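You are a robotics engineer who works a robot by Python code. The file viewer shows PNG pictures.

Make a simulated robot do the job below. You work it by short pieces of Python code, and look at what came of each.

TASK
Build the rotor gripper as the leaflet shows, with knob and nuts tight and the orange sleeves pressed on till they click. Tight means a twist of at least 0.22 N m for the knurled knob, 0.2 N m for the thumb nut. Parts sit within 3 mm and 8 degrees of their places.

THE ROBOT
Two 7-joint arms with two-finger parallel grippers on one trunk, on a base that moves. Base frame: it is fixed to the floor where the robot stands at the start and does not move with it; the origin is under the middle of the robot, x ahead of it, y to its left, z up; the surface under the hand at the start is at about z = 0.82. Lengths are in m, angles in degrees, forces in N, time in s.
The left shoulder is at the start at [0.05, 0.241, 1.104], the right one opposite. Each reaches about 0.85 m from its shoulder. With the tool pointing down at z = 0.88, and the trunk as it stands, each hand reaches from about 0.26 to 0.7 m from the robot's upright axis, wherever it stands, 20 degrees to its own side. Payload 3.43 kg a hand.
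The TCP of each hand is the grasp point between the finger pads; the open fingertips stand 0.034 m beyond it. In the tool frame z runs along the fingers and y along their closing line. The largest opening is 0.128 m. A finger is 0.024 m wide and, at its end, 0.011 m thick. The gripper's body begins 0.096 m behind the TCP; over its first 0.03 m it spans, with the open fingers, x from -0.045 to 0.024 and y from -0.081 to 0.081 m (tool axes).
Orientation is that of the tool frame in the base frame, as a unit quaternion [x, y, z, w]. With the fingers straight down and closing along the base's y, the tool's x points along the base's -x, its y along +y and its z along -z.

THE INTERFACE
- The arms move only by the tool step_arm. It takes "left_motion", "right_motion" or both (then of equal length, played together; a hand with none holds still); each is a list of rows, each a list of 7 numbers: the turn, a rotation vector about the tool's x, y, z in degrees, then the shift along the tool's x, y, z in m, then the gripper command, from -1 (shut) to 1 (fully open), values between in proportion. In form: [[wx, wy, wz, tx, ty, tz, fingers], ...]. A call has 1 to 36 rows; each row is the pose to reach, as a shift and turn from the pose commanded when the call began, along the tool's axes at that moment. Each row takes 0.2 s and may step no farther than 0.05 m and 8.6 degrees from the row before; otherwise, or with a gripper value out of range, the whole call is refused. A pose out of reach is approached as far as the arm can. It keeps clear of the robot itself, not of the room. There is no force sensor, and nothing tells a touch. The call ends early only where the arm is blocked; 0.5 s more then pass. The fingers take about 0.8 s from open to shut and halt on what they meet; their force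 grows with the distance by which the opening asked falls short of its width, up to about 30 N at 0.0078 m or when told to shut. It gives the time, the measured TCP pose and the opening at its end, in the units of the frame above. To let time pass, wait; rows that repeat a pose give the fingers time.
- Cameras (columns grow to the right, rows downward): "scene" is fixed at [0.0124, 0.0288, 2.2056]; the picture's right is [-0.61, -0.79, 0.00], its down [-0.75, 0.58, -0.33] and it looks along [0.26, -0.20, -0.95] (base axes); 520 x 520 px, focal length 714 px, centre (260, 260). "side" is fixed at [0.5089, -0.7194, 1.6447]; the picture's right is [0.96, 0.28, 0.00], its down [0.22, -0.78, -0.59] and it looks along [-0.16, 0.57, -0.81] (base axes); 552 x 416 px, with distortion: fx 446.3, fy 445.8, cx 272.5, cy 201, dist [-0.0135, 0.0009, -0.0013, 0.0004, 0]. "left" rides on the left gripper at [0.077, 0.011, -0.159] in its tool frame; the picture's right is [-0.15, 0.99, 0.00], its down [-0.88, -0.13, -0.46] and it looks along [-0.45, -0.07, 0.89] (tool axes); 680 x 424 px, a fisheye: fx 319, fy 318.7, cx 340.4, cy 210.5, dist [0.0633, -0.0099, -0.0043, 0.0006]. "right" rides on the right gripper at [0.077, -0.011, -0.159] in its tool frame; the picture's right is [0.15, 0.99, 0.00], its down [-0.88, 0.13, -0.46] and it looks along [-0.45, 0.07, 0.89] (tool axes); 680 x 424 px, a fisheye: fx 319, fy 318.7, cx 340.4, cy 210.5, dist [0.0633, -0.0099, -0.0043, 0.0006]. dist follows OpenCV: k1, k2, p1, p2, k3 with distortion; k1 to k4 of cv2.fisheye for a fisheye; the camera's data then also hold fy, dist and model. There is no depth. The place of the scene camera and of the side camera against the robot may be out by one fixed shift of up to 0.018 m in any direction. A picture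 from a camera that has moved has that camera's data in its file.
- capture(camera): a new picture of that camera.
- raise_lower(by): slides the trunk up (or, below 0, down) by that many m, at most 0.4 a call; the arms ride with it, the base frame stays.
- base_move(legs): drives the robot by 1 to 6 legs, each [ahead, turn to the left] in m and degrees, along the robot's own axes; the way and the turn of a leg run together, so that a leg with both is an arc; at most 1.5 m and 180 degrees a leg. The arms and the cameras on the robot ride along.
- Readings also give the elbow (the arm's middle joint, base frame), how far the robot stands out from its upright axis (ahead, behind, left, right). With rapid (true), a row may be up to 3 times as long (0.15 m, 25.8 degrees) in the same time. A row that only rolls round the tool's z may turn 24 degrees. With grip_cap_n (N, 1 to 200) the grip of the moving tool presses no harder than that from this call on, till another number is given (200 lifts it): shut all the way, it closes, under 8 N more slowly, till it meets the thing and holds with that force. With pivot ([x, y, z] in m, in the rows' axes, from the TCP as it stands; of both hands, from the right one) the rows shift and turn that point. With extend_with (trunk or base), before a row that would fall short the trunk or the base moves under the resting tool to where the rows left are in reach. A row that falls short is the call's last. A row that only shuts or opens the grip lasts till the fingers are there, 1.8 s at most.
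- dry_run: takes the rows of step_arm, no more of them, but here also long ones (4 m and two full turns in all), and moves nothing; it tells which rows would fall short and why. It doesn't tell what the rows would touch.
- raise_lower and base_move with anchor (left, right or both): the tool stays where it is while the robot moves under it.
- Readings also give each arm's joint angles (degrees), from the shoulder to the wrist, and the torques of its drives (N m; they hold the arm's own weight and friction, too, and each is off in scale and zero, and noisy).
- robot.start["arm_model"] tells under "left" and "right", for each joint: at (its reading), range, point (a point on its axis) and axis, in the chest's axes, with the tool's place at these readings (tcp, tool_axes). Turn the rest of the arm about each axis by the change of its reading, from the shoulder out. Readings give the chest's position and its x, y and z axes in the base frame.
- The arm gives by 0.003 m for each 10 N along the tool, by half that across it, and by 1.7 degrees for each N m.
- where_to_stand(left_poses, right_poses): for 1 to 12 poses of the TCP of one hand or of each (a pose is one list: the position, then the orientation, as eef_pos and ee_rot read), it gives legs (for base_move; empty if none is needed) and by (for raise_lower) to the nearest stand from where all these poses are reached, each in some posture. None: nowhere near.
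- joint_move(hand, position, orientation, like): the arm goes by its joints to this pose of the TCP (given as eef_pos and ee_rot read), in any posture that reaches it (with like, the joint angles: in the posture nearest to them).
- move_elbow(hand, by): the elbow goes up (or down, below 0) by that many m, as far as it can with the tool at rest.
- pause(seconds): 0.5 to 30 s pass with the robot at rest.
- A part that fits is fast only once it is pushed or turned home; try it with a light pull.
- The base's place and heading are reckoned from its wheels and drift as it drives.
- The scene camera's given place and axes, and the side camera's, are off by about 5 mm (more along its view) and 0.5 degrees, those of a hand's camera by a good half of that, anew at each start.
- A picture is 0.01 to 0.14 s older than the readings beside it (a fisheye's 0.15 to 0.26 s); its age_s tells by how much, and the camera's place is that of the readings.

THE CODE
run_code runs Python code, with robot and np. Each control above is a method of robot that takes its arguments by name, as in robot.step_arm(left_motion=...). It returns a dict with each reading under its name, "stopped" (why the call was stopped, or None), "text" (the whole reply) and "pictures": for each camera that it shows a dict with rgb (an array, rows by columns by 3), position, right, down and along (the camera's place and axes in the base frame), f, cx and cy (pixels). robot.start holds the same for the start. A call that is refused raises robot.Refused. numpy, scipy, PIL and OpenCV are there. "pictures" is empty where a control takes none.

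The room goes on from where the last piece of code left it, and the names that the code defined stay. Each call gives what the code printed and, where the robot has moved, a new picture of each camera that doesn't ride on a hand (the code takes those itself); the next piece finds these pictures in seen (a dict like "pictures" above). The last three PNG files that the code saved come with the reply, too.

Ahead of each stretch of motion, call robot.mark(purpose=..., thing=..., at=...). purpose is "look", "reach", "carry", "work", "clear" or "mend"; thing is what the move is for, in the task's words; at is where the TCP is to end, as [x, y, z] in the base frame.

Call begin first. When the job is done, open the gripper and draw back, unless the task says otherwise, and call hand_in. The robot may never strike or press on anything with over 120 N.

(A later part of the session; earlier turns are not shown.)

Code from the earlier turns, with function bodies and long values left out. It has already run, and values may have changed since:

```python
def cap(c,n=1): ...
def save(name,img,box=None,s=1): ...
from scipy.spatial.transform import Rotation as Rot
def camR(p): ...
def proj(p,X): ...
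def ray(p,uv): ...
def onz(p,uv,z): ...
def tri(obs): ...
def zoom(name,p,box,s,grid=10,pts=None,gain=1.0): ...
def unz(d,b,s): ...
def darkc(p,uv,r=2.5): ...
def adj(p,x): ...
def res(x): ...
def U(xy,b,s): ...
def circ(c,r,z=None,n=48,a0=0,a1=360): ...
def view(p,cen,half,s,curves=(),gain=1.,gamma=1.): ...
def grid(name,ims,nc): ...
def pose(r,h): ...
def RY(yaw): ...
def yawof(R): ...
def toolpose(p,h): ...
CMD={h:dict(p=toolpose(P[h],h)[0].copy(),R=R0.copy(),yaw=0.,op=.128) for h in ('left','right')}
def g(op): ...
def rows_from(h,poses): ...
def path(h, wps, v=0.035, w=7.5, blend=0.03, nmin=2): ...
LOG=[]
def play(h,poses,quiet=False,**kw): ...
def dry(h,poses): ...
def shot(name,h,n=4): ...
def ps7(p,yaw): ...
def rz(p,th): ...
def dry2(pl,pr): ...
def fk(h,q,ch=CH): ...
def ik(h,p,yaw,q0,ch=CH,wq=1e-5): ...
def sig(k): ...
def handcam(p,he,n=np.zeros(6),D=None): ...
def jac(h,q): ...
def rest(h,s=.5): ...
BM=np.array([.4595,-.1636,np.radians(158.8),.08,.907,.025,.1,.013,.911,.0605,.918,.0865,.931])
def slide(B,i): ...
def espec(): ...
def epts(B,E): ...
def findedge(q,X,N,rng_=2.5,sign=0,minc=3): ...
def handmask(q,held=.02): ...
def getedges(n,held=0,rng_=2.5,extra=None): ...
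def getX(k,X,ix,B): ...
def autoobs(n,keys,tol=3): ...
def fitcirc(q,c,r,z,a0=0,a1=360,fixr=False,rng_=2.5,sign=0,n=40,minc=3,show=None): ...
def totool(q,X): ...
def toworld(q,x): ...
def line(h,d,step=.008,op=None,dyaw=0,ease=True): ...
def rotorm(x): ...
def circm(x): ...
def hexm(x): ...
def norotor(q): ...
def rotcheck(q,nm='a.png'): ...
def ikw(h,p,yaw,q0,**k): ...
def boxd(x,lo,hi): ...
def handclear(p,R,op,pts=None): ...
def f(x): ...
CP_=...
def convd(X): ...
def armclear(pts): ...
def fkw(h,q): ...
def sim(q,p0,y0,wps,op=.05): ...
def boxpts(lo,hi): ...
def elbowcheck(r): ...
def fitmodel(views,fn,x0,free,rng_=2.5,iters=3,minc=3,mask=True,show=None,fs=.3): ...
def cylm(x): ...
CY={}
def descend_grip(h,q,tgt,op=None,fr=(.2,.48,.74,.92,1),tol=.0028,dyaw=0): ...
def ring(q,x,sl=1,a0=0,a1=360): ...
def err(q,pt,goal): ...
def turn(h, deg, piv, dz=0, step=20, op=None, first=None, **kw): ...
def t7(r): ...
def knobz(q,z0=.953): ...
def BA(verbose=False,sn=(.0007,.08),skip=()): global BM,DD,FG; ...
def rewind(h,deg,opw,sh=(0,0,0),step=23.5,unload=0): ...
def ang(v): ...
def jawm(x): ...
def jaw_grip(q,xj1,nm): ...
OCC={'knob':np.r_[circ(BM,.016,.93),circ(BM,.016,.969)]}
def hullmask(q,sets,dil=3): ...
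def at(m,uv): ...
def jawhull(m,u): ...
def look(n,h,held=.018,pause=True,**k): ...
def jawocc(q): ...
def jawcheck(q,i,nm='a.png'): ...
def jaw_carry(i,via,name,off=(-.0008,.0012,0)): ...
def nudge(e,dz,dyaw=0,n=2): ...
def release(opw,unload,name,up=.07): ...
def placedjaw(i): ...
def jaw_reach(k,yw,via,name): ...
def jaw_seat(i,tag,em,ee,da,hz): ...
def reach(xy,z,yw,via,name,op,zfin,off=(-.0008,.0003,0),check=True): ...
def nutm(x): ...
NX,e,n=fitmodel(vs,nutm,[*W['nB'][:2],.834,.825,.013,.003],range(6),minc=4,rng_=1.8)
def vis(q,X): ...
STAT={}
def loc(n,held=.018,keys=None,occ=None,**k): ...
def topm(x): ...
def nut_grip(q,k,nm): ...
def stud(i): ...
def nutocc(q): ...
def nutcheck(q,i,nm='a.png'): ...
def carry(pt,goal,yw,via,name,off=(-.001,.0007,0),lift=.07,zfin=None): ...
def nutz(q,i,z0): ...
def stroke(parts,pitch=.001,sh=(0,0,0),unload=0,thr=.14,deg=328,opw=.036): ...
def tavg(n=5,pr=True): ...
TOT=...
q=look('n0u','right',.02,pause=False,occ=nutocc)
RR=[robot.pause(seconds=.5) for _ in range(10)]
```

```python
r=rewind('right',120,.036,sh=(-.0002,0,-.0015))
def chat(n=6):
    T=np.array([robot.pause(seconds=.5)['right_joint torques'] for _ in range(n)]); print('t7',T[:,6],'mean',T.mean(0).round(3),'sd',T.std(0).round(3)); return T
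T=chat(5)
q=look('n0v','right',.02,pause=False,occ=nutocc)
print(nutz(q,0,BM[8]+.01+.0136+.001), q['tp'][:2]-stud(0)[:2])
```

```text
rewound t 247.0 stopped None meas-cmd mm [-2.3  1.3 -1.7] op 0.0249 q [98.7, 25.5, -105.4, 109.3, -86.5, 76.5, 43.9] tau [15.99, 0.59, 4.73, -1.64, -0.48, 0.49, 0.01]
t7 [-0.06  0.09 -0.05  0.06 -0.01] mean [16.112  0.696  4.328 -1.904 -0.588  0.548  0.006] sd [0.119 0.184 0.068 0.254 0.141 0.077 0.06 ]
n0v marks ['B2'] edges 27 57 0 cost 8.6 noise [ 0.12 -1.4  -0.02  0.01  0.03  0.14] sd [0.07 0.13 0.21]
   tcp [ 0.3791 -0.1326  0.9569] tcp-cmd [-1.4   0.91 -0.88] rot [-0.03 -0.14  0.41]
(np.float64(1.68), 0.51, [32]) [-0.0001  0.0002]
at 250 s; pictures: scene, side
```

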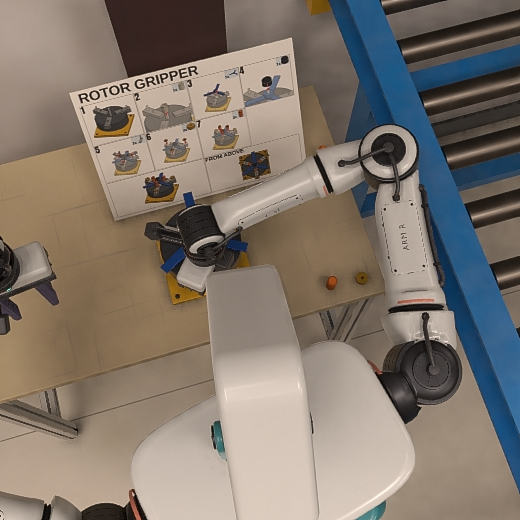

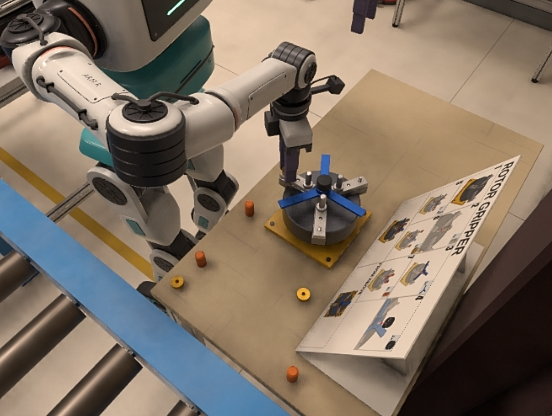

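```python
L=[(c,r) for h,c,r in LOG if h=='right']
for (c0,r0),(c1,r1) in zip(L[:-1],L[1:]):
    if np.allclose(c0['p'],c1['p']) and c0['yaw']==c1['yaw'] and c0['op']==c1['op']:
        print(r1['t'],round(c1['p'][2],3),c1['op'],r1['right_opening'],np.round(np.array(r1['right_joint torques'])-r0['right_joint torques'],2))
print(NX)
```

```text
55.8 0.897 0.055 0.0551 [-0.23  0.18  0.07  0.38  0.09  0.11  0.02]
58.6 0.856 0.0 0.0287 [-0.23  0.59 -0.24  0.09  0.02 -0.04 -0.02]
62.6 0.998 0.0 0.0287 [ 0.83 -0.09 -0.15  0.12  0.04  0.08 -0.02]
63.9 0.996 0.0 0.0287 [ 0.18 -0.24  0.04 -0.01  0.05  0.01 -0.03]
65.5 0.99 0.0 0.0287 [ 0.42 -0.06 -0.01 -0.09  0.26  0.08 -0.04]
66.8 0.986 0.0 0.0287 [ 0.99  0.52  0.13  0.41  0.08 -0.05  0.  ]
69.5 0.986 0.0 0.0288 [-0.19 -0.47  0.31 -0.69 -0.09  0.22  0.03]
72.5 0.986 0.0 0.0288 [-0.4  -0.18 -0.03 -0.23 -0.13  0.03 -0.03]
82.8 0.987 0.0 0.0292 [-0.23  0.13  0.32 -0.08 -0.12  0.05 -0.04]
93.0 0.986 0.0 0.0291 [ 0.42  0.35  0.34  0.26 -0.36 -0.11 -0.02]
103.7 0.985 0.0 0.0288 [-0.11  0.3  -0.49 -0.21 -0.13  0.09 -0.02]
111.2 0.985 0.0 0.0288 [-0.04  0.1   0.1   0.24 -0.15 -0.02  0.01]
117.1 0.985 0.0 0.0287 [ 0.05 -0.26 -0.16 -0.51 -0.3   0.06 -0.01]
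123.5 0.888 0.044 0.0435 [ 0.81  0.6   0.17  0.37  0.13  0.04 -0.01]
126.5 0.857 0.0 0.0209 [-0.14  0.24  0.2  -0.13  0.03 -0.08  0.  ]
131.2 0.971 0.0 0.0209 [ 0.33  0.08  0.07 -0.42  0.08  0.12 -0.02]
132.4 0.969 0.0 0.0209 [ 0.52  0.37  0.34  0.13 -0.02 -0.03  0.03]
134.1 0.963 0.0 0.0209 [ 0.82 -0.07  0.    0.4  -0.07 -0.15  0.04]
135.8 0.951 0.0 0.0208 [-0.18 -0.31  0.05 -0.19  0.03  0.11  0.06]
137.2 0.946 0.0 0.0208 [ 0.05  0.29 -0.11  0.34 -0.12 -0.3   0.07]
144.0 0.888 0.044 0.0441 [ 0.8   0.72  0.15 -0.23  0.14  0.11 -0.04]
146.4 0.858 0.0 0.0211 [ 0.24  0.46  0.15 -0.24  0.09  0.04 -0.01]
149.7 0.972 0.0 0.0211 [ 0.59 -0.08 -0.52 -0.23  0.    0.02  0.  ]
151.5 0.965 0.0 0.0211 [ 0.51  0.28 -0.11  0.08 -0.08 -0.02  0.01]
153.3 0.951 0.0 0.0211 [ 0.4   0.29  0.23  0.1   0.11  0.03 -0.07]
154.6 0.947 0.0 0.0211 [ 0.49 -0.39  0.04  0.04 -0.14  0.09  0.03]
160.5 0.888 0.044 0.0443 [ 0.31  0.6  -0.31  0.14  0.05  0.05 -0.06]
163.4 0.857 0.0 0.0209 [-0.21 -0.12  0.1   0.3  -0.03  0.06  0.03]
167.6 0.971 0.0 0.0209 [-0.52  0.14  0.17 -0.37  0.01  0.01 -0.01]
168.6 0.969 0.0 0.0209 [-0.03  0.39  0.14 -0.3   0.12  0.03 -0.04]
170.5 0.964 0.0 0.0209 [ 0.55  0.38  0.08  0.3   0.1   0.1  -0.08]
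172.4 0.952 0.0 0.0209 [ 0.49  0.25 -0.11 -0.2  -0.29  0.09  0.02]
173.6 0.947 0.0 0.0209 [-0.32 -0.17  0.59 -0.62  0.18  0.1  -0.04]
179.0 0.888 0.046 0.0459 [ 0.96  0.61 -0.23  0.65  0.05  0.05  0.03]
181.8 0.857 0.0 0.0251 [ 0.08  0.02  0.04 -0.22  0.01  0.06 -0.02]
185.5 0.971 0.0 0.0251 [-1.31 -0.36 -0.32 -0.56 -0.01 -0.06 -0.04]
186.6 0.969 0.0 0.0251 [ 0.26 -0.7   0.22 -0.51  0.02  0.08 -0.01]
188.2 0.963 0.0 0.0251 [0.71 0.33 0.12 0.27 0.02 0.02 0.04]
189.4 0.96 0.0 0.0251 [1.14 0.28 0.12 0.21 0.1  0.   0.02]
193.5 0.96 0.0 0.0251 [-0.37  0.23  0.28  0.43 -0.02  0.02 -0.04]
211.4 0.961 0.0 0.0244 [-0.48  0.43  0.21  0.01  0.05  0.04 -0.02]
228.6 0.959 0.0 0.0247 [-0.24  0.21  0.02  0.38 -0.23  0.02 -0.01]
[ 0.3188 -0.2855  0.8336  0.8241  0.0125  0.0031]
at 250 s; pictures: none, as the robot has not moved
```

```python
for k in range(5):
    r=turn('right',3,np.zeros(3),step=1); TOT+=3
```

```text
t 250.4 stopped None meas-cmd mm [-1.8  1.4 -1.7] rot [-0.03  0.11  0.35] op 0.0249 q7 46.4 tau [15.84, 1.0, 4.69, -2.17, -0.48, 0.55, 0.17]
t 251.2 stopped None meas-cmd mm [-1.4  1.5 -1.1] rot [0.09 0.14 0.43] op 0.0249 q7 49.2 tau [15.77, 1.21, 4.44, -2.02, -0.46, 0.51, 0.19]
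t 252.0 stopped None meas-cmd mm [-1.5  1.4 -1.2] rot [ 0.04 -0.23  0.28] op 0.0249 q7 52.7 tau [15.38, 0.78, 4.17, -1.07, 0.07, 0.63, 0.19]
t 253.1 stopped None meas-cmd mm [-1.8  1.3 -1.1] rot [ 0.03 -0.23  0.49] op 0.0249 q7 55.6 tau [16.5, 0.77, 5.24, -1.48, -0.03, -0.01, 0.11]
t 254.0 stopped None meas-cmd mm [-1.4  1.3 -1. ] rot [0.11 0.01 0.59] op 0.0249 q7 58.4 tau [17.25, 0.45, 5.48, -1.07, 0.06, 0.11, 0.26]
at 254 s; pictures: scene, side
```

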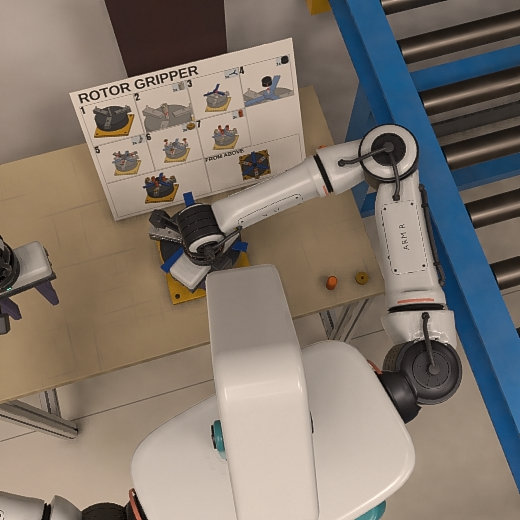

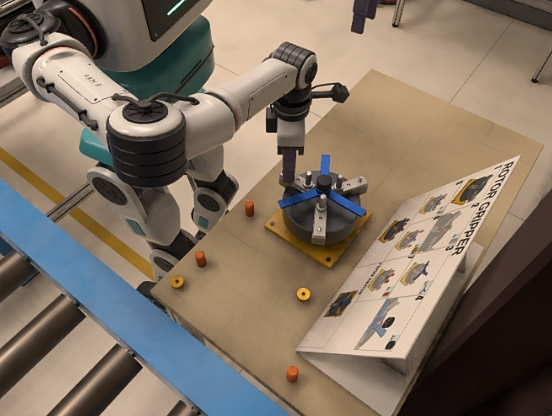

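```python
r=turn('right',48,np.zeros(3),step=24); TOT+=48
print(CMD['right'])
print(OCC.keys(), STAT.keys(), CY)
```

```text
t 254.9 stopped None meas-cmd mm [-1.   0.2 -0.3] rot [ 0.22 -0.07  0.39] op 0.0249 q7 106.4 tau [15.68, 0.4, 4.79, -1.04, 0.1, -0.22, 0.2]
{'p': array([ 0.3805, -0.1335,  0.9578]), 'R': array([[ 0.829 , -0.5592,  0.    ],
       [-0.5592, -0.829 ,  0.    ],
       [ 0.    ,  0.    , -1.    ]]), 'yaw': -214.0, 'op': 0.0}
dict_keys(['knob', 'jaw2', 'post2', 'jaw1', 'post1', 'jaw0', 'post0']) dict_keys(['S1', 'S2', 'S3', 'nA', 'nC']) {'kn': array([ 0.4472, -0.4152,  0.8386,  0.8212,  0.0143]), 'S1': array([ 0.2511, -0.3317,  0.8548,  0.8204,  0.0098]), 'S2': array([ 0.3079, -0.1839,  0.8546,  0.8198,  0.0097]), 'S3': array([ 0.4871, -0.5004,  0.8558,  0.8206,  0.0095]), 'nA': array([ 0.2227, -0.3895,  0.8336,  0.8241,  0.0125,  0.0031]), 'nB': array([ 0.3188, -0.2855,  0.8336,  0.8241,  0.0125,  0.0031]), 'nC': array([ 0.4695, -0.3457,  0.8336,  0.8241,  0.0125,  0.0031])}
at 255 s; pictures: scene, side
```

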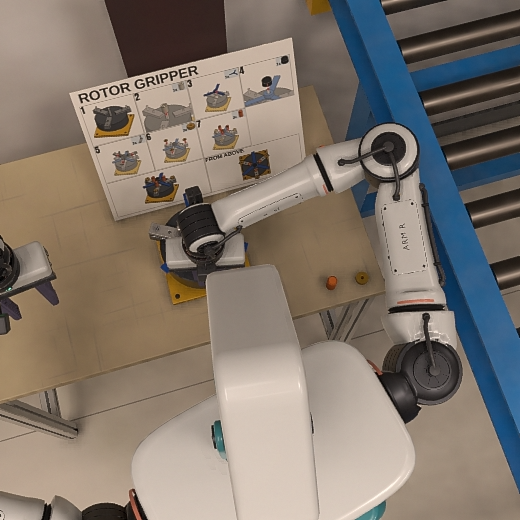

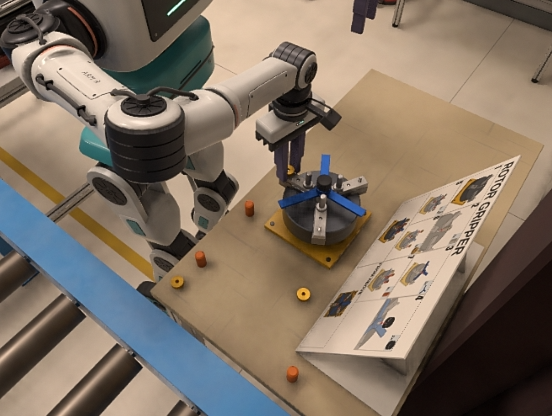

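```python
def twist(deg,tilt=(0,0),n=3,piv=(0,0,.025)):
    # turn about the vertical through the nut, with a small lean (tool x, tool y) added
    c=CMD['right']; piv=np.array(piv); P=c['p']+c['R']@piv; rows=[]
    for k in range(n):
        f=(k+1)/n
        R=Rot.from_euler('z',-deg*f,degrees=True).as_matrix()@c['R']@Rot.from_rotvec(np.r_[tilt,0]*min(1,2*f),degrees=True).as_matrix()
        p=P-R@piv
        rows.append([*map(float,Rot.from_matrix(c['R'].T@R).as_rotvec(degrees=True)),*map(float,c['R'].T@(p-c['p'])),-1.])
    r=robot.step_arm(right_motion=rows)
    CMD['right']=c=dict(p=p,R=R,yaw=c['yaw']-deg,op=0.); pm,Rm=pose(r,'right'); LOG.append(('right',dict(c),r))
    print('t',r['t'],r['stopped'],'meas-cmd',np.round((pm-p)*1000,1),'rot',np.round(Rot.from_matrix(R.T@Rm).as_rotvec(degrees=True),2),'op',r['right_opening'],'q7',r['right_joint angles'][6],'tau',r['right_joint torques'])
    return r
r=twist(15,tilt=(2,0),n=3); TOT+=15
T=chat(4)
```

```text
t 255.9 None meas-cmd [-0.7 -0.8 -1.6] rot [-0.26  0.22 -0.08] op 0.0249 q7 122.6 tau [16.01, -0.36, 5.14, -1.56, -0.02, -0.52, 0.16]
t7 [0.11 0.09 0.06 0.06] mean [15.612 -0.19   5.33  -1.445 -0.208 -0.74   0.08 ] sd [0.049 0.157 0.198 0.155 0.084 0.064 0.021]
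at 258 s; pictures: scene, side
```

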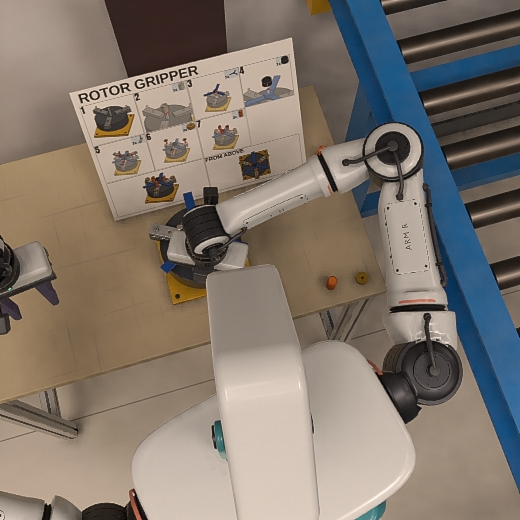

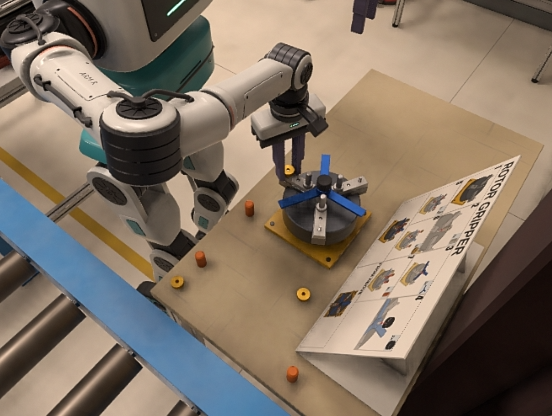

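```python
for k in range(3):
    r=twist(4,n=2); TOT+=4
```

```text
t 258.6 None meas-cmd [-1.  -0.5 -1.6] rot [-0.26  0.15 -0.18] op 0.0254 q7 126.7 tau [16.99, 0.34, 5.48, -1.35, -0.19, -0.6, 0.17]
t 259.2 None meas-cmd [-0.8 -1.1 -1.6] rot [-0.15  0.03 -0.64] op 0.0249 q7 130.3 tau [15.95, -0.13, 5.42, -1.37, -0.24, -0.82, 0.13]
t 259.8 None meas-cmd [-0.8 -0.8 -1.5] rot [-0.35  0.08 -0.59] op 0.0246 q7 134.3 tau [16.61, -0.2, 5.62, -2.4, -0.38, -0.68, 0.14]
at 260 s; pictures: scene, side
```

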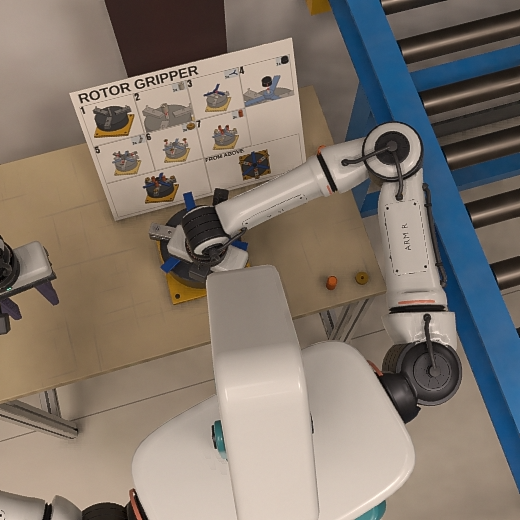

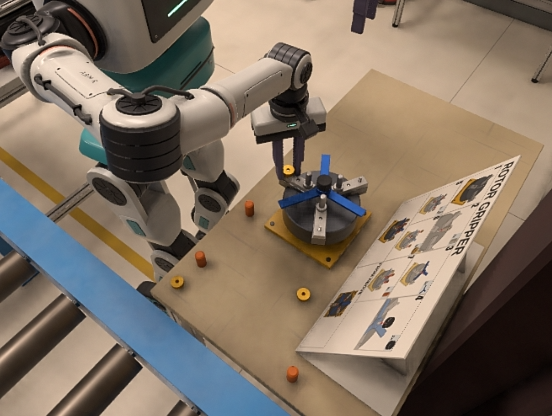

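```python
c=CMD['right']; p=np.array([.3805,-.1335,.9578]); y=c['yaw']
r=play('right',[(p,y-4,0),(p,y-8,0),(p,y-12,0)],grip_cap_n=200); TOT+=12
r=turn('right',6,np.zeros(3),step=3,grip_cap_n=200); TOT+=6
```

```text
t 260.6 stopped None meas-cmd mm [-1.5  0.6 -0.9] rot [0.   0.   0.57] op 0.0246
  q [101.4, 25.0, -107.8, 109.3, -84.3, 74.4, 145.1] tau [16.54, 0.78, 5.16, -3.0, -0.7, -0.52, 0.21] chest [0.0002, -0.0009, 1.2203]
t 261.3 stopped None meas-cmd mm [-1.9  1.9 -0.1] rot [0.   0.   0.45] op 0.0246 q7 151.2 tau [16.52, 0.39, 5.13, -3.28, -0.66, -0.37, 0.18]
at 261 s; pictures: scene, side
```

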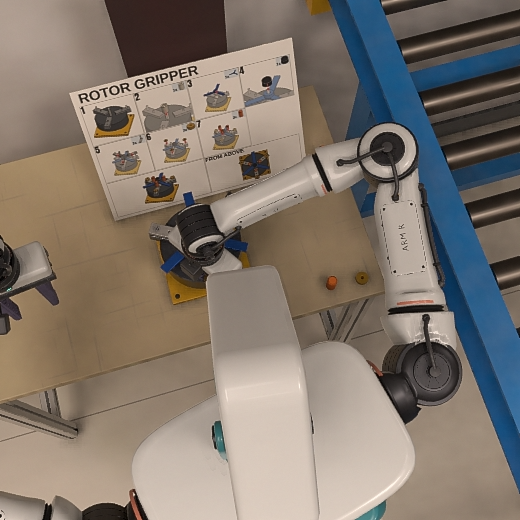

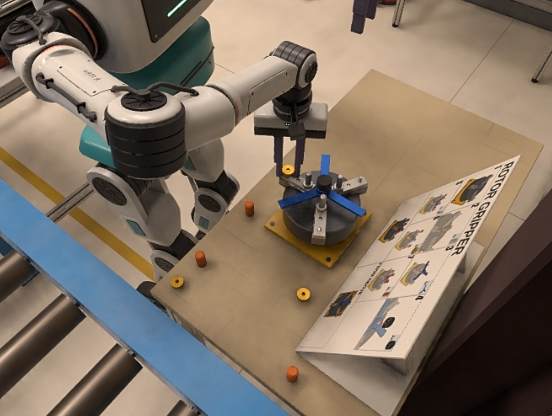

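```python
r0=LOG[-1][2]; c=CMD['right']; p0=c['p'].copy(); y=c['yaw']
robot.mark(purpose='work',thing='thumb nut',at=(p0+[0,0,.0065]).tolist())
r1=play('right',[(p0+[0,0,.0065],y,0)])
RS=[r1]+[rest('right') for _ in range(3)]
q=look('n0w','right',.02,pause=False,occ=nutocc)
for r in RS: print(r['t'],r['right_eef_pos'],np.round(np.array(r['right_joint torques'])-r0['right_joint torques'],2))
```

```text
t 262.0 stopped None meas-cmd mm [-1.9  1.9 -6.5] rot [-0.19  0.31 -0.04] op 0.0247
  q [101.6, 24.7, -107.8, 109.1, -83.9, 74.7, 151.8] tau [22.42, 0.33, 8.62, -2.46, -0.35, -0.17, 0.09] chest [0.0001, 0.0001, 1.2198]
rest t 262.5 meas-cmd mm [-1.9  1.9 -6.4] rot [-0.19  0.31 -0.04] op 0.0247 tau [23.33, 0.01, 9.03, -2.66, -0.43, -0.24, 0.03]
rest t 263.0 meas-cmd mm [-1.9  1.9 -6.4] rot [-0.19  0.31 -0.04] op 0.0247 tau [23.1, 0.61, 8.55, -2.62, -0.42, -0.31, 0.01]
rest t 263.5 meas-cmd mm [-1.9  1.9 -6.4] rot [-0.19  0.31 -0.04] op 0.0247 tau [23.26, 0.23, 8.44, -2.91, -0.43, -0.29, 0.05]
n0w marks ['B1'] edges 24 58 0 cost 11.1 noise [-0.2  -1.33  0.53  0.05  0.02  0.23] sd [0.11 0.11 0.21]
   tcp [ 0.3791 -0.1328  0.9584] tcp-cmd [-1.41  0.69 -5.93] rot [-0.07  0.24  0.09]
262.0 [0.3786, -0.1316, 0.9578] [ 5.9  -0.06  3.49  0.82  0.31  0.2  -0.09]
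262.5 [0.3786, -0.1316, 0.9579] [ 6.81 -0.38  3.9   0.62  0.23  0.13 -0.15]
263.0 [0.3786, -0.1316, 0.9579] [ 6.58  0.22  3.42  0.66  0.24  0.06 -0.17]
263.5 [0.3786, -0.1316, 0.9579] [ 6.74 -0.16  3.31  0.37  0.23  0.08 -0.13]
at 263 s; pictures: scene, side
```

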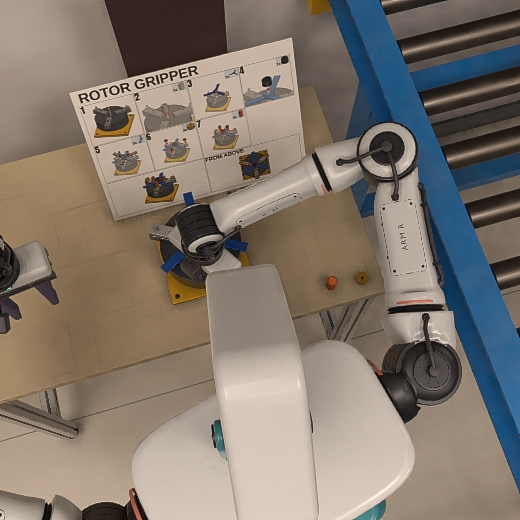

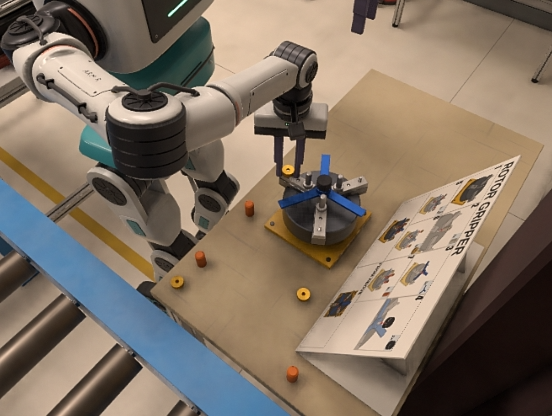

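```python
p1=p0+[0,0,.001]
robot.mark(purpose='work',thing='thumb nut',at=p1.tolist())
r=play('right',[(p1,y,0),(p1,y-8,0),(p1,y-15,0)])
r=release(.036,0,'thumb nut',up=.07)
print(CMD['right'],r['right_joint angles'])
OCC['nut0']=np.r_[circ(stud(0),.0135,.926,n=16),circ(stud(0),.0135,.937,n=16)]
```

```text
t 264.4 stopped None meas-cmd mm [-1.1  1.   0.3] rot [-0.08 -0.08  0.6 ] op 0.025
  q [101.8, 24.7, -107.9, 109.2, -84.0, 74.4, 166.2] tau [18.21, 1.04, 5.95, -3.33, -0.75, -0.41, 0.19] chest [0.0, 0.0003, 1.22]
{'p': array([ 0.3805, -0.1335,  1.0288]), 'R': array([[-0.0698, -0.9976,  0.    ],
       [-0.9976,  0.0698,  0.    ],
       [ 0.    ,  0.    , -1.    ]]), 'yaw': -274.0, 'op': 0.036} [108.6, 25.9, -103.0, 109.0, -75.7, 80.4, 164.8]
at 267 s; pictures: scene, side
```

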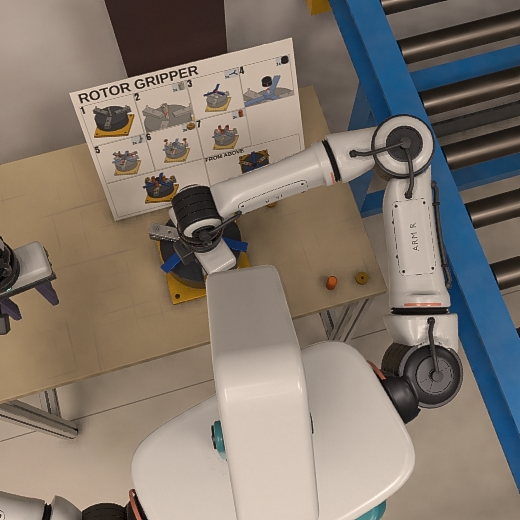

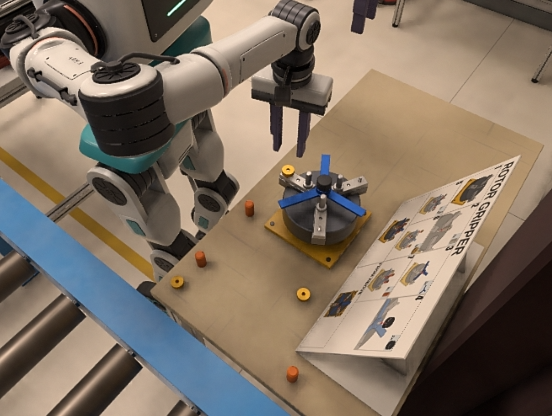

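```python
def reach2(xy,z,yw,via,name,op,zfin,off=(-.0008,.0003,0),w=16,v=.03,go=True):
    y0=CMD['right']['yaw']
    robot.mark(purpose='reach',thing=name,at=[float(xy[0]),float(xy[1]),zfin])
    t=np.r_[xy[:2],z]-off
    ps=path('right',[(np.array(p),y0+(yw-y0)*f,op) for p,f in via]+[(t+[0,0,.085],yw,op),(t+[0,0,.03],yw,op)],v=v,w=w,blend=.04)
    ps+=[(t+[0,0,dz],yw,op) for dz in (.016,.006,0)]
    print(len(ps),'leaf',min(handclear(p,RY(y),o).min() for p,y,o in ps),'conv',min(handclear(p,RY(y),o,CP_).min() for p,y,o in ps))
    d=robot.dry_run(right_motion=rows_from('right',ps+[(np.r_[t[:2],zfin-.003],yw,op)]))['text']; print(d)
    assert 'every row' in d
    if not go: return ps
    try: r=play('right',ps)
    except robot.Refused as e:
        print('refused',e); r=play('right',ps,rapid=True)
    elbowcheck(r); return r
ps=reach2(CY['nC'],.888,-21,[((.41,-.22,1.035),.55),((.455,-.32,1.015),.95)],'thumb nut',.046,.857,go=False)
for p,y,o in ps: print(np.round(p,3),round(y),round(o,3),handclear(p,RY(y),o).min())
```

```text
24 leaf 47.0 conv 150.0
every row is in reach
[ 0.382 -0.138  1.029] -266 0.037 235.0
[ 0.385 -0.148  1.03 ] -251 0.038 231.0
[ 0.388 -0.157  1.03 ] -236 0.039 229.0
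[ 0.392 -0.166  1.031] -221 0.04 229.0
[ 0.395 -0.176  1.032] -206 0.041 231.0
[ 0.398 -0.185  1.032] -191 0.042 223.0
[ 0.401 -0.194  1.033] -176 0.043 211.0
[ 0.404 -0.204  1.034] -161 0.044 200.0
[ 0.408 -0.213  1.035] -146 0.045 191.0
[ 0.412 -0.225  1.034] -131 0.046 183.0
[ 0.419 -0.239  1.031] -116 0.046 172.0
[ 0.425 -0.254  1.028] -100 0.046 160.0
[ 0.432 -0.269  1.025] -85 0.046 149.0
[ 0.439 -0.284  1.022] -70 0.046 139.0
[ 0.445 -0.299  1.019] -55 0.046 132.0
[ 0.452 -0.314  1.016] -40 0.046 126.0
[ 0.46  -0.328  1.002] -30 0.046 113.0
[ 0.468 -0.341  0.978] -23 0.046 95.0
[ 0.47  -0.346  0.952] -21 0.046 79.0
[ 0.47  -0.346  0.929] -21 0.046 68.0
[ 0.47  -0.346  0.918] -21 0.046 62.0
[ 0.47  -0.346  0.904] -21 0.046 55.0
[ 0.47  -0.346  0.894] -21 0.046 50.0
[ 0.47  -0.346  0.888] -21 0.046 47.0
at 267 s; pictures: scene, side
```

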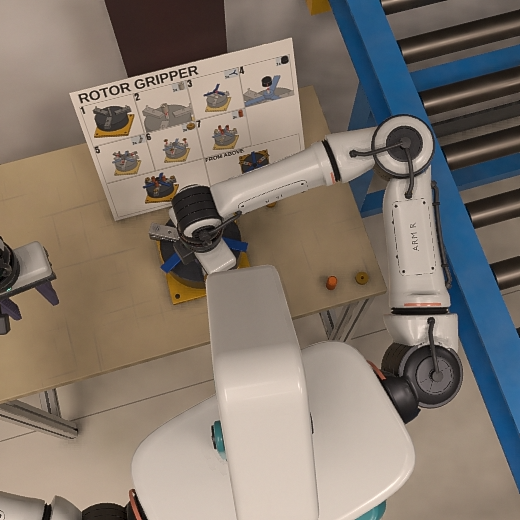

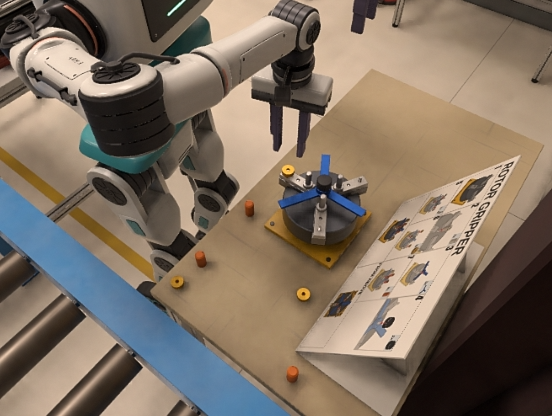

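```python
r=reach2(CY['nC'],.888,-21,[((.41,-.22,1.035),.55),((.455,-.32,1.015),.95)],'thumb nut',.046,.857)
q=look('nC0','right',.02)
xn,e,n=fitmodel([q],nutm,CY['nC'],[0,1],minc=4); print(xn,e,n, xn[:2]-q['tp'][:2])
grid('a.png',[view(q,xn[:3],220,2.2,[onz(q,q['used'],.9)] if len(q['used'])>1 else [],gamma=.7),view(q,xn[:3],40,12.1,[nutm(xn)[0]],gamma=.7)],2)
```

```text
24 leaf 47.0 conv 150.0
every row is in reach
refused row 2 steps farther than a row can; nothing moved
t 272.5 stopped None meas-cmd mm [-2.7  2.2  0.3] rot [ 0.05 -0.36  0.02] op 0.046
  q [85.1, 44.3, -99.4, 85.1, -92.6, 76.7, -126.8] tau [16.46, 0.03, 4.61, -0.41, 0.05, 0.1, -0.02] chest [0.0005, -0.0003, 1.2158]
elbow [0.2088, -0.4854, 1.1946] arm clear [70. 71.] hand conv 151.0 leaf 52.0
rest t 273.0 meas-cmd mm [-2.8  2.3  0.3] rot [ 0.05 -0.36  0.02] op 0.046 tau [16.96, 0.89, 4.64, -0.16, 0.08, 0.17, 0.02]
nC0 marks ['B3'] edges 9 17 0 cost 5.5 noise [ 0.64 -0.84  0.12  0.   -0.03  0.2 ] sd [0.33 0.34 0.28]
   tcp [ 0.4692 -0.3449  0.8884] tcp-cmd [-1.15  1.13  0.37] rot [-0.   -0.15  0.19]
[ 0.4699 -0.3456  0.8336  0.8241  0.0125  0.0031] 0.18 [64] [ 0.0007 -0.0007]
at 273 s; pictures: scene, side, a.png
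```

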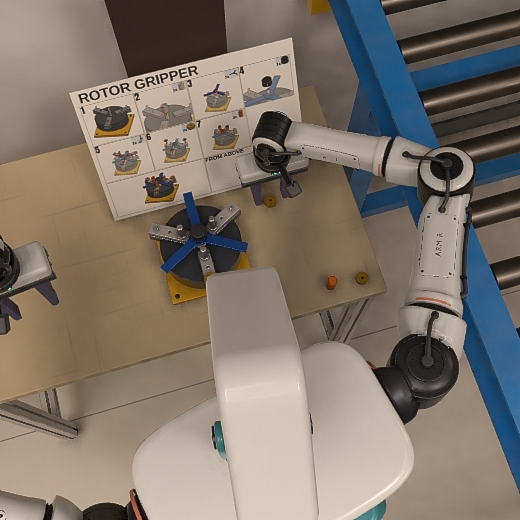

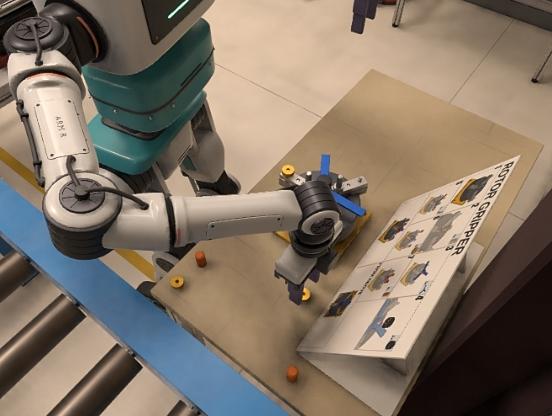

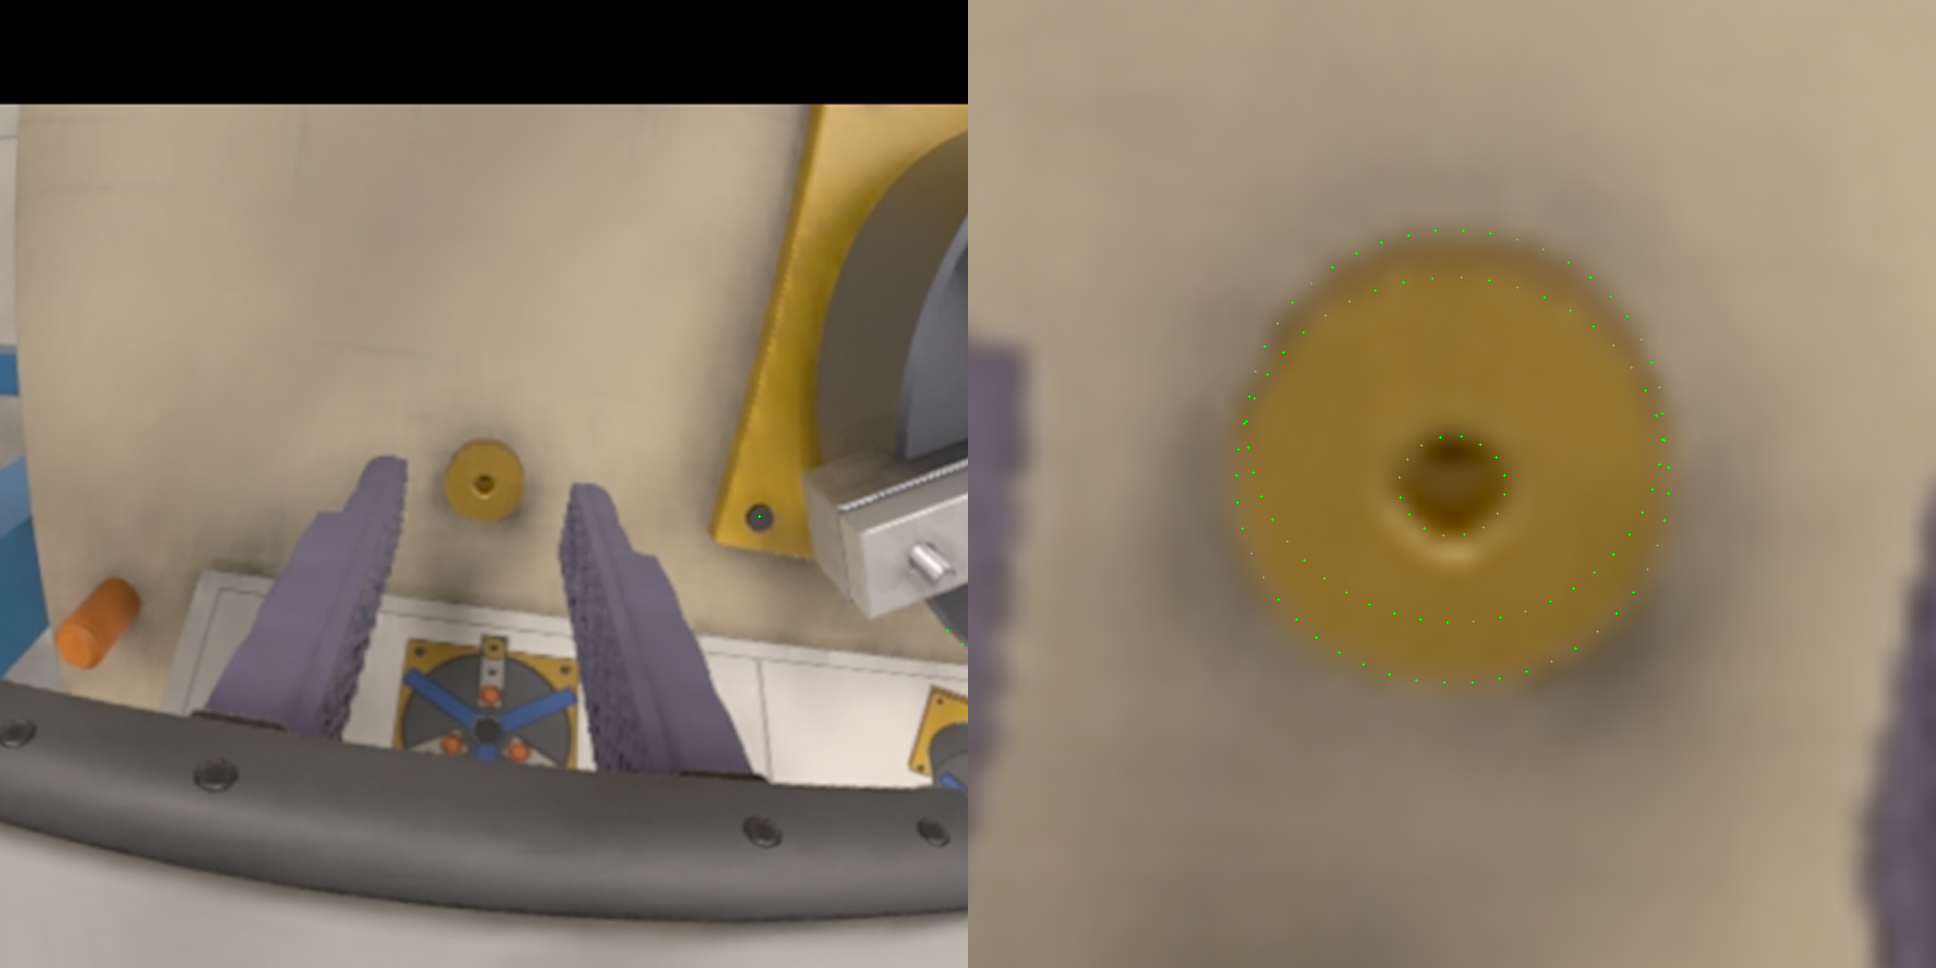

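```python
q,nt=nut_grip(q,'nC','nC1')
print(stud(1))
```

```text
[ 0.4699 -0.3456  0.8336  0.8241  0.0125  0.0031] 0.18 [64]
t 274.2 stopped None meas-cmd mm [-1.2 -0.1 -2. ] rot [ 0.07 -0.25  0.02] op 0.046
  q [81.7, 43.2, -100.2, 82.5, -94.2, 73.3, -127.7] tau [17.01, 0.44, 4.46, 0.0, 0.03, 0.08, 0.01] chest [0.0005, -0.0003, 1.2158]
t 275.2 stopped None meas-cmd mm [-1.1  0.  -1.9] rot [ 0.05 -0.36  0.02] op 0.025
  q [81.7, 43.2, -100.2, 82.5, -94.2, 73.3, -127.7] tau [16.95, 0.73, 4.55, -0.13, 0.11, 0.15, -0.02] chest [0.0005, -0.0003, 1.2158]
elbow [0.214, -0.478, 1.177] arm clear [56. 56.] hand conv 149.0 leaf 38.0
rest t 275.7 meas-cmd mm [-1.1  0.  -1.9] rot [ 0.05 -0.36  0.02] op 0.025 tau [16.74, 0.88, 4.55, -0.14, 0.07, 0.16, 0.01]
nC1 marks ['B3'] edges 11 2 0 cost 3.7 noise [ 0.34 -0.41 -0.76 -0.06 -0.01  0.26] sd [0.6  0.34 0.43]
   tcp [ 0.47   -0.347   0.8562] tcp-cmd [-1.11 -0.31 -0.46] rot [-0.03 -0.19  0.28]
[ 0.4699 -0.347   0.8336  0.8241  0.0125  0.0031] 0.48 [31]
nut in tool [ 0.0002 -0.      0.0362]
[ 0.4726 -0.2488  0.    ]
at 276 s; pictures: scene, side, a.png
```

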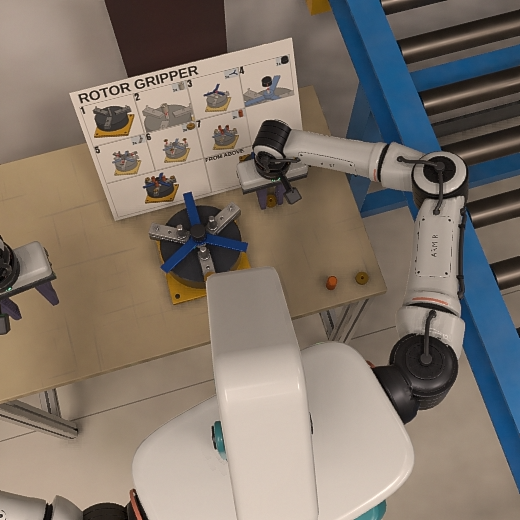

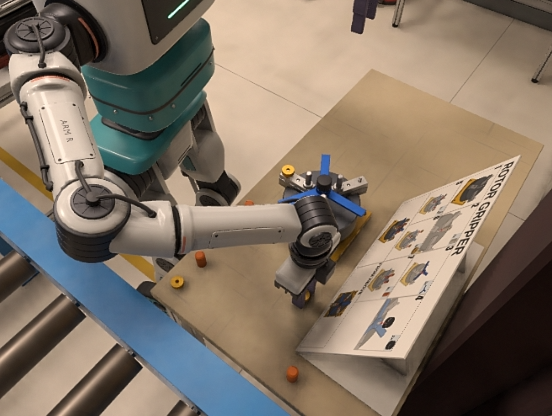

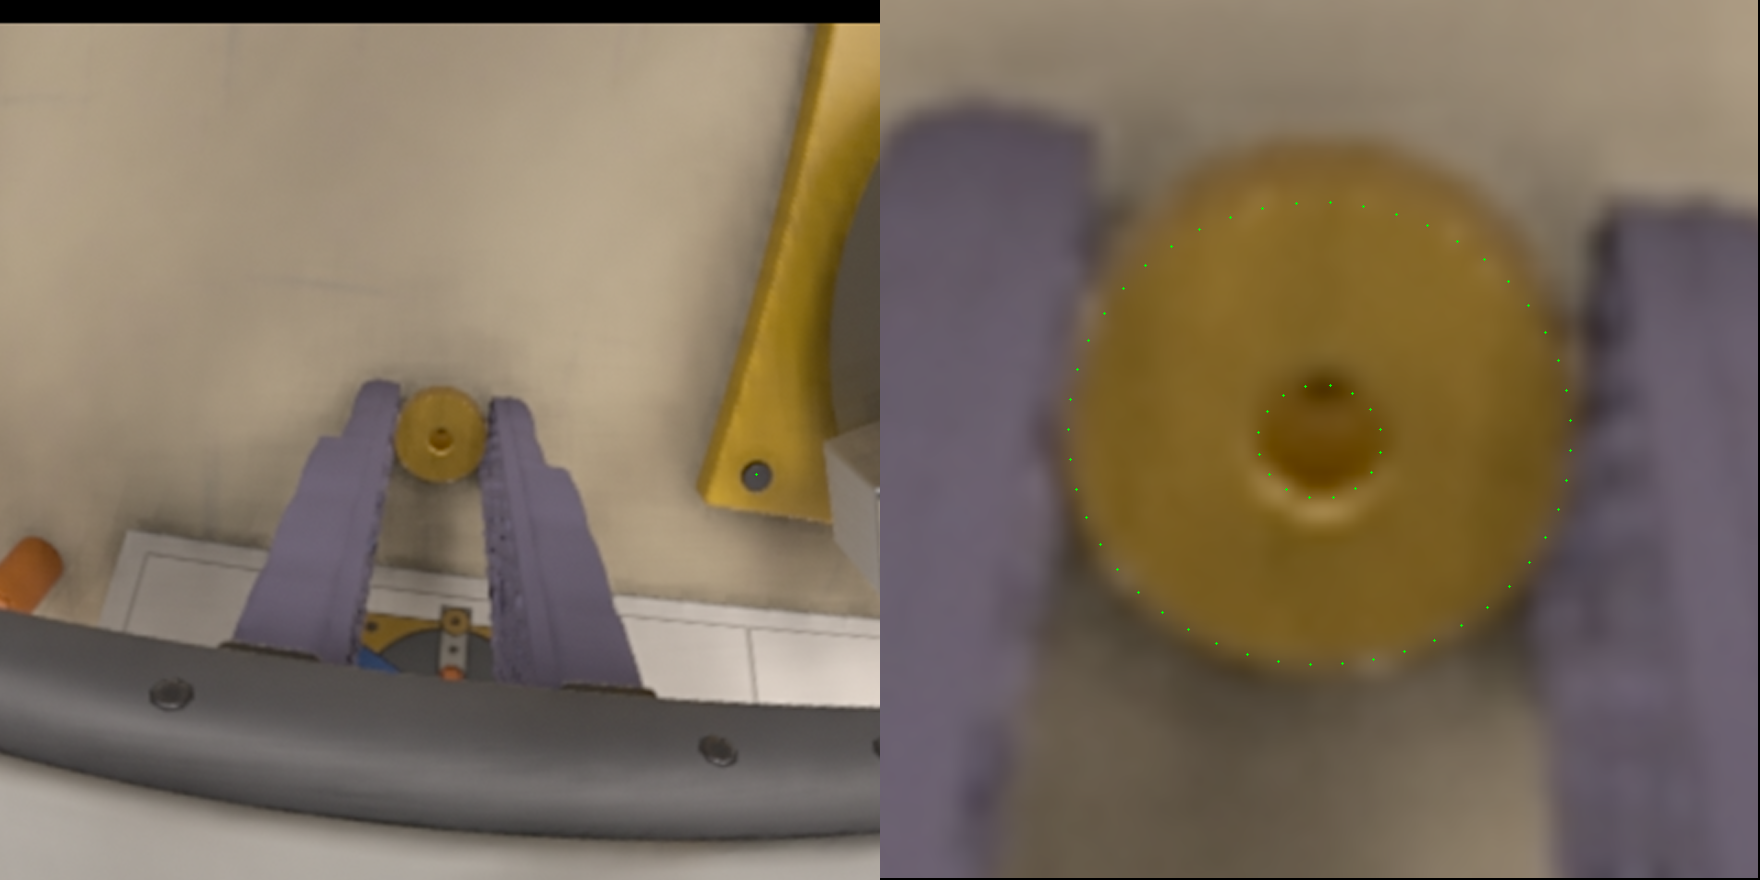

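```python
for i in (1,2): print(i,min(handclear(stud(i)+[0,0,.957],RY(y),.036).min() for y in range(0,360,10)))
r=carry(nt,stud(1)+[0,0,BM[12]+.0035],28,[((.471,-.325,.995),.5)],'thumb nut',lift=.08,zfin=.96)
q=look('nC2','right',.02,occ=nutocc); e,hz,es=nutcheck(q,1)
```

```text
1 92.0
2 92.0
every row is in reach 15
t 279.0 stopped None meas-cmd mm [-1.1  0.2 -1.1] rot [0.11 0.03 0.02] op 0.025
  q [90.4, 35.0, -93.8, 89.4, -89.6, 86.4, -162.8] tau [17.63, 0.45, 5.09, -0.14, -0.02, 0.11, -0.01] chest [0.0003, 0.0016, 1.2248]
["right joints allow a turn about the tool's z of: [330.0, -10.0]"]
rest t 279.5 meas-cmd mm [-1.1 -0.  -1.2] rot [0.11 0.03 0.02] op 0.025 tau [17.32, -0.11, 4.9, -0.63, 0.05, 0.19, 0.0]
nC2 marks [] edges 9 21 0 cost 1.7 noise [ 0.05 -0.03 -0.78 -0.01 -0.02  0.21] sd [0.34 0.42 0.45]
   tcp [ 0.4724 -0.2493  0.9707] tcp-cmd [-1.44  0.08 -0.21] rot [0.11 0.07 0.15]
   nut-stud rigid [-0.49 -0.55] seen [-0.62 -0.45] 0.19 [30] bottom above jaw 12.47
at 280 s; pictures: scene, side, a.png
```

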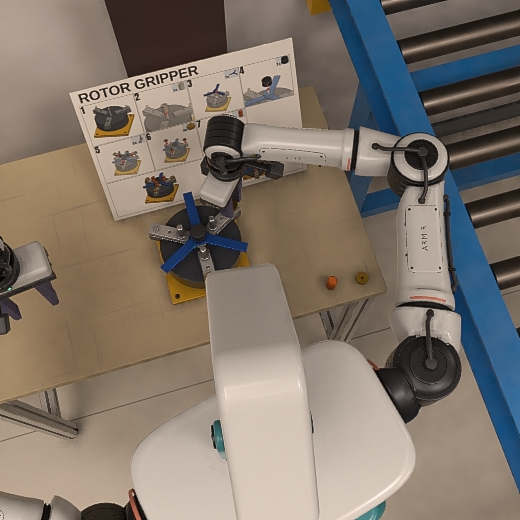

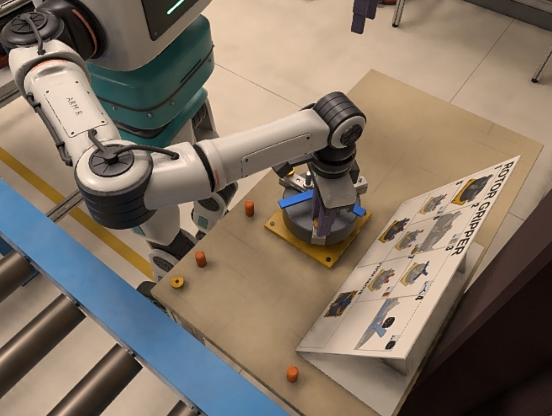

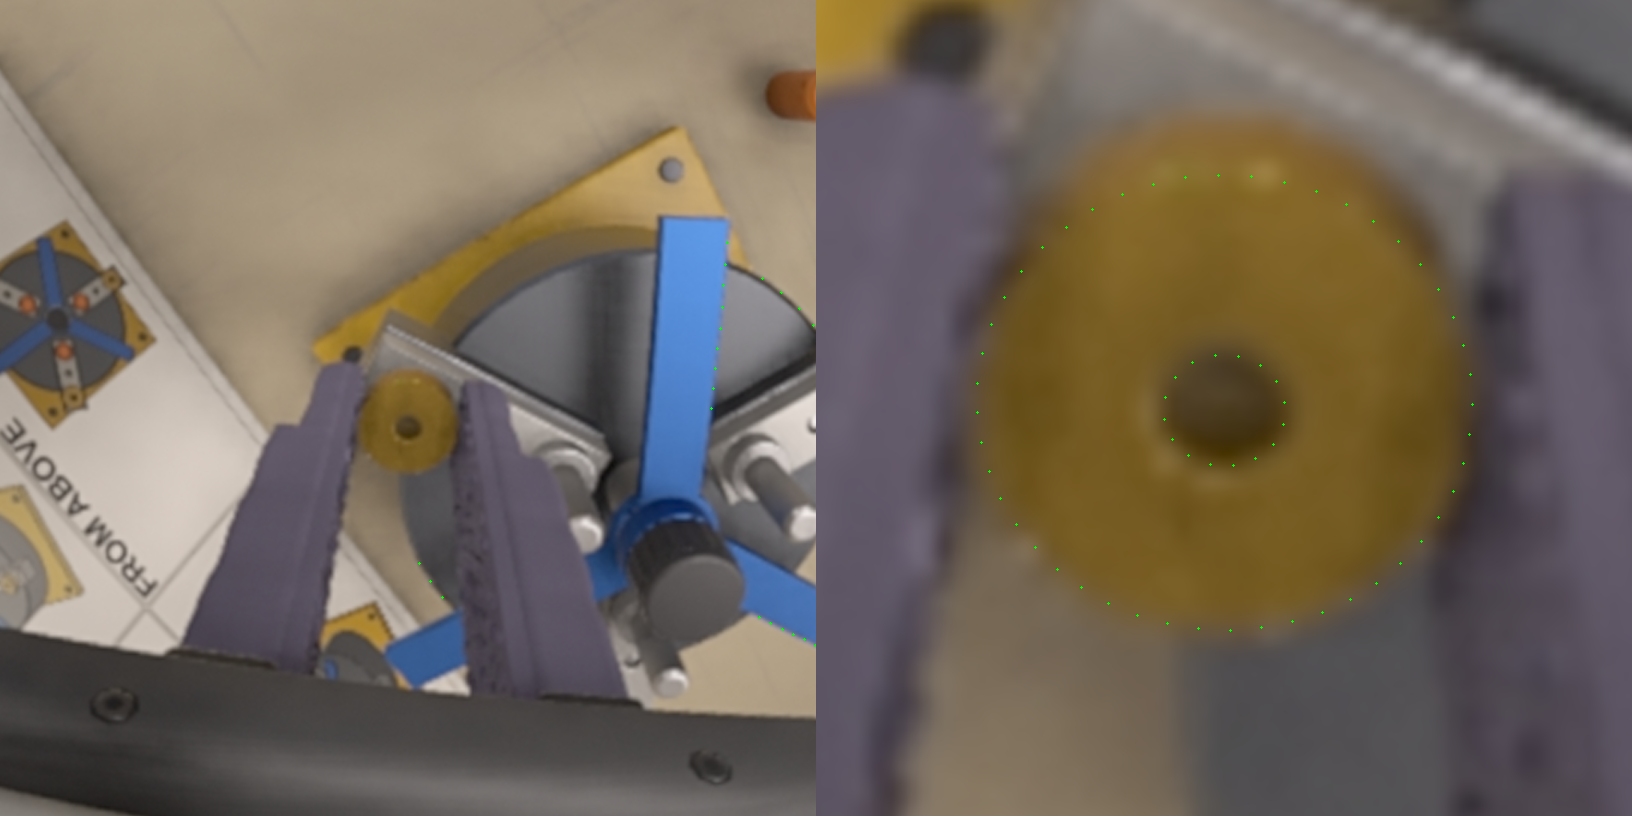

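```python
r=nudge(e*.6,hz-.0102,n=1)
q=look('nC3','right',.02,occ=nutocc); e,hz,es=nutcheck(q,1,None)
if np.linalg.norm(e)<.0009:
    r=nudge(e*.5,hz-.0045,n=2)
    q=look('nC4','right',.02,occ=nutocc); e,hz,es=nutcheck(q,1)
```

```text
t 280.0 stopped None meas-cmd mm [-0.2 -0.9 -1.1] rot [0.11 0.03 0.02] op 0.025
  q [90.1, 35.0, -93.8, 89.3, -89.7, 86.2, -162.9] tau [17.41, 0.04, 4.72, -0.35, 0.04, 0.18, 0.0] chest [0.0003, 0.0016, 1.2248]
rest t 280.5 meas-cmd mm [-0.3 -0.8 -1.1] rot [0.11 0.03 0.02] op 0.025 tau [17.58, 0.55, 5.08, -0.54, 0.12, 0.29, -0.01]
nC3 marks [] edges 9 21 0 cost 2.0 noise [-0.96  0.3   0.19 -0.01 -0.02  0.15] sd [0.33 0.41 0.44]
   tcp [ 0.4726 -0.2491  0.9685] tcp-cmd [-1.45 -0.1  -0.12] rot [0.09 0.01 0.19]
   nut-stud rigid [-0.16 -0.41] seen [-0.3  -0.27] 0.21 [31] bottom above jaw 10.28
t 281.2 stopped None meas-cmd mm [-0.7 -0.1 -1.9] rot [0.   0.   0.02] op 0.025
  q [89.6, 34.8, -94.1, 89.1, -90.3, 85.6, -162.8] tau [17.72, 0.33, 4.58, -0.12, 0.2, 0.29, 0.01] chest [0.0004, 0.0016, 1.2248]
rest t 281.7 meas-cmd mm [-0.7 -0.1 -1.9] rot [0.11 0.03 0.02] op 0.0248 tau [17.82, -0.09, 4.89, 0.11, 0.27, 0.34, 0.0]
nC4 marks [] edges 10 21 0 cost 1.7 noise [ 0.02 -0.75  0.55 -0.01 -0.02  0.14] sd [0.32 0.38 0.4 ]
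   tcp [ 0.4732 -0.2487  0.962 ] tcp-cmd [-0.96  0.16 -0.91] rot [0.11 0.07 0.13]
   nut-stud rigid [0.37 0.07] seen [0.23 0.11] 0.2 [31] bottom above jaw 3.71
at 282 s; pictures: scene, side, a.png
```

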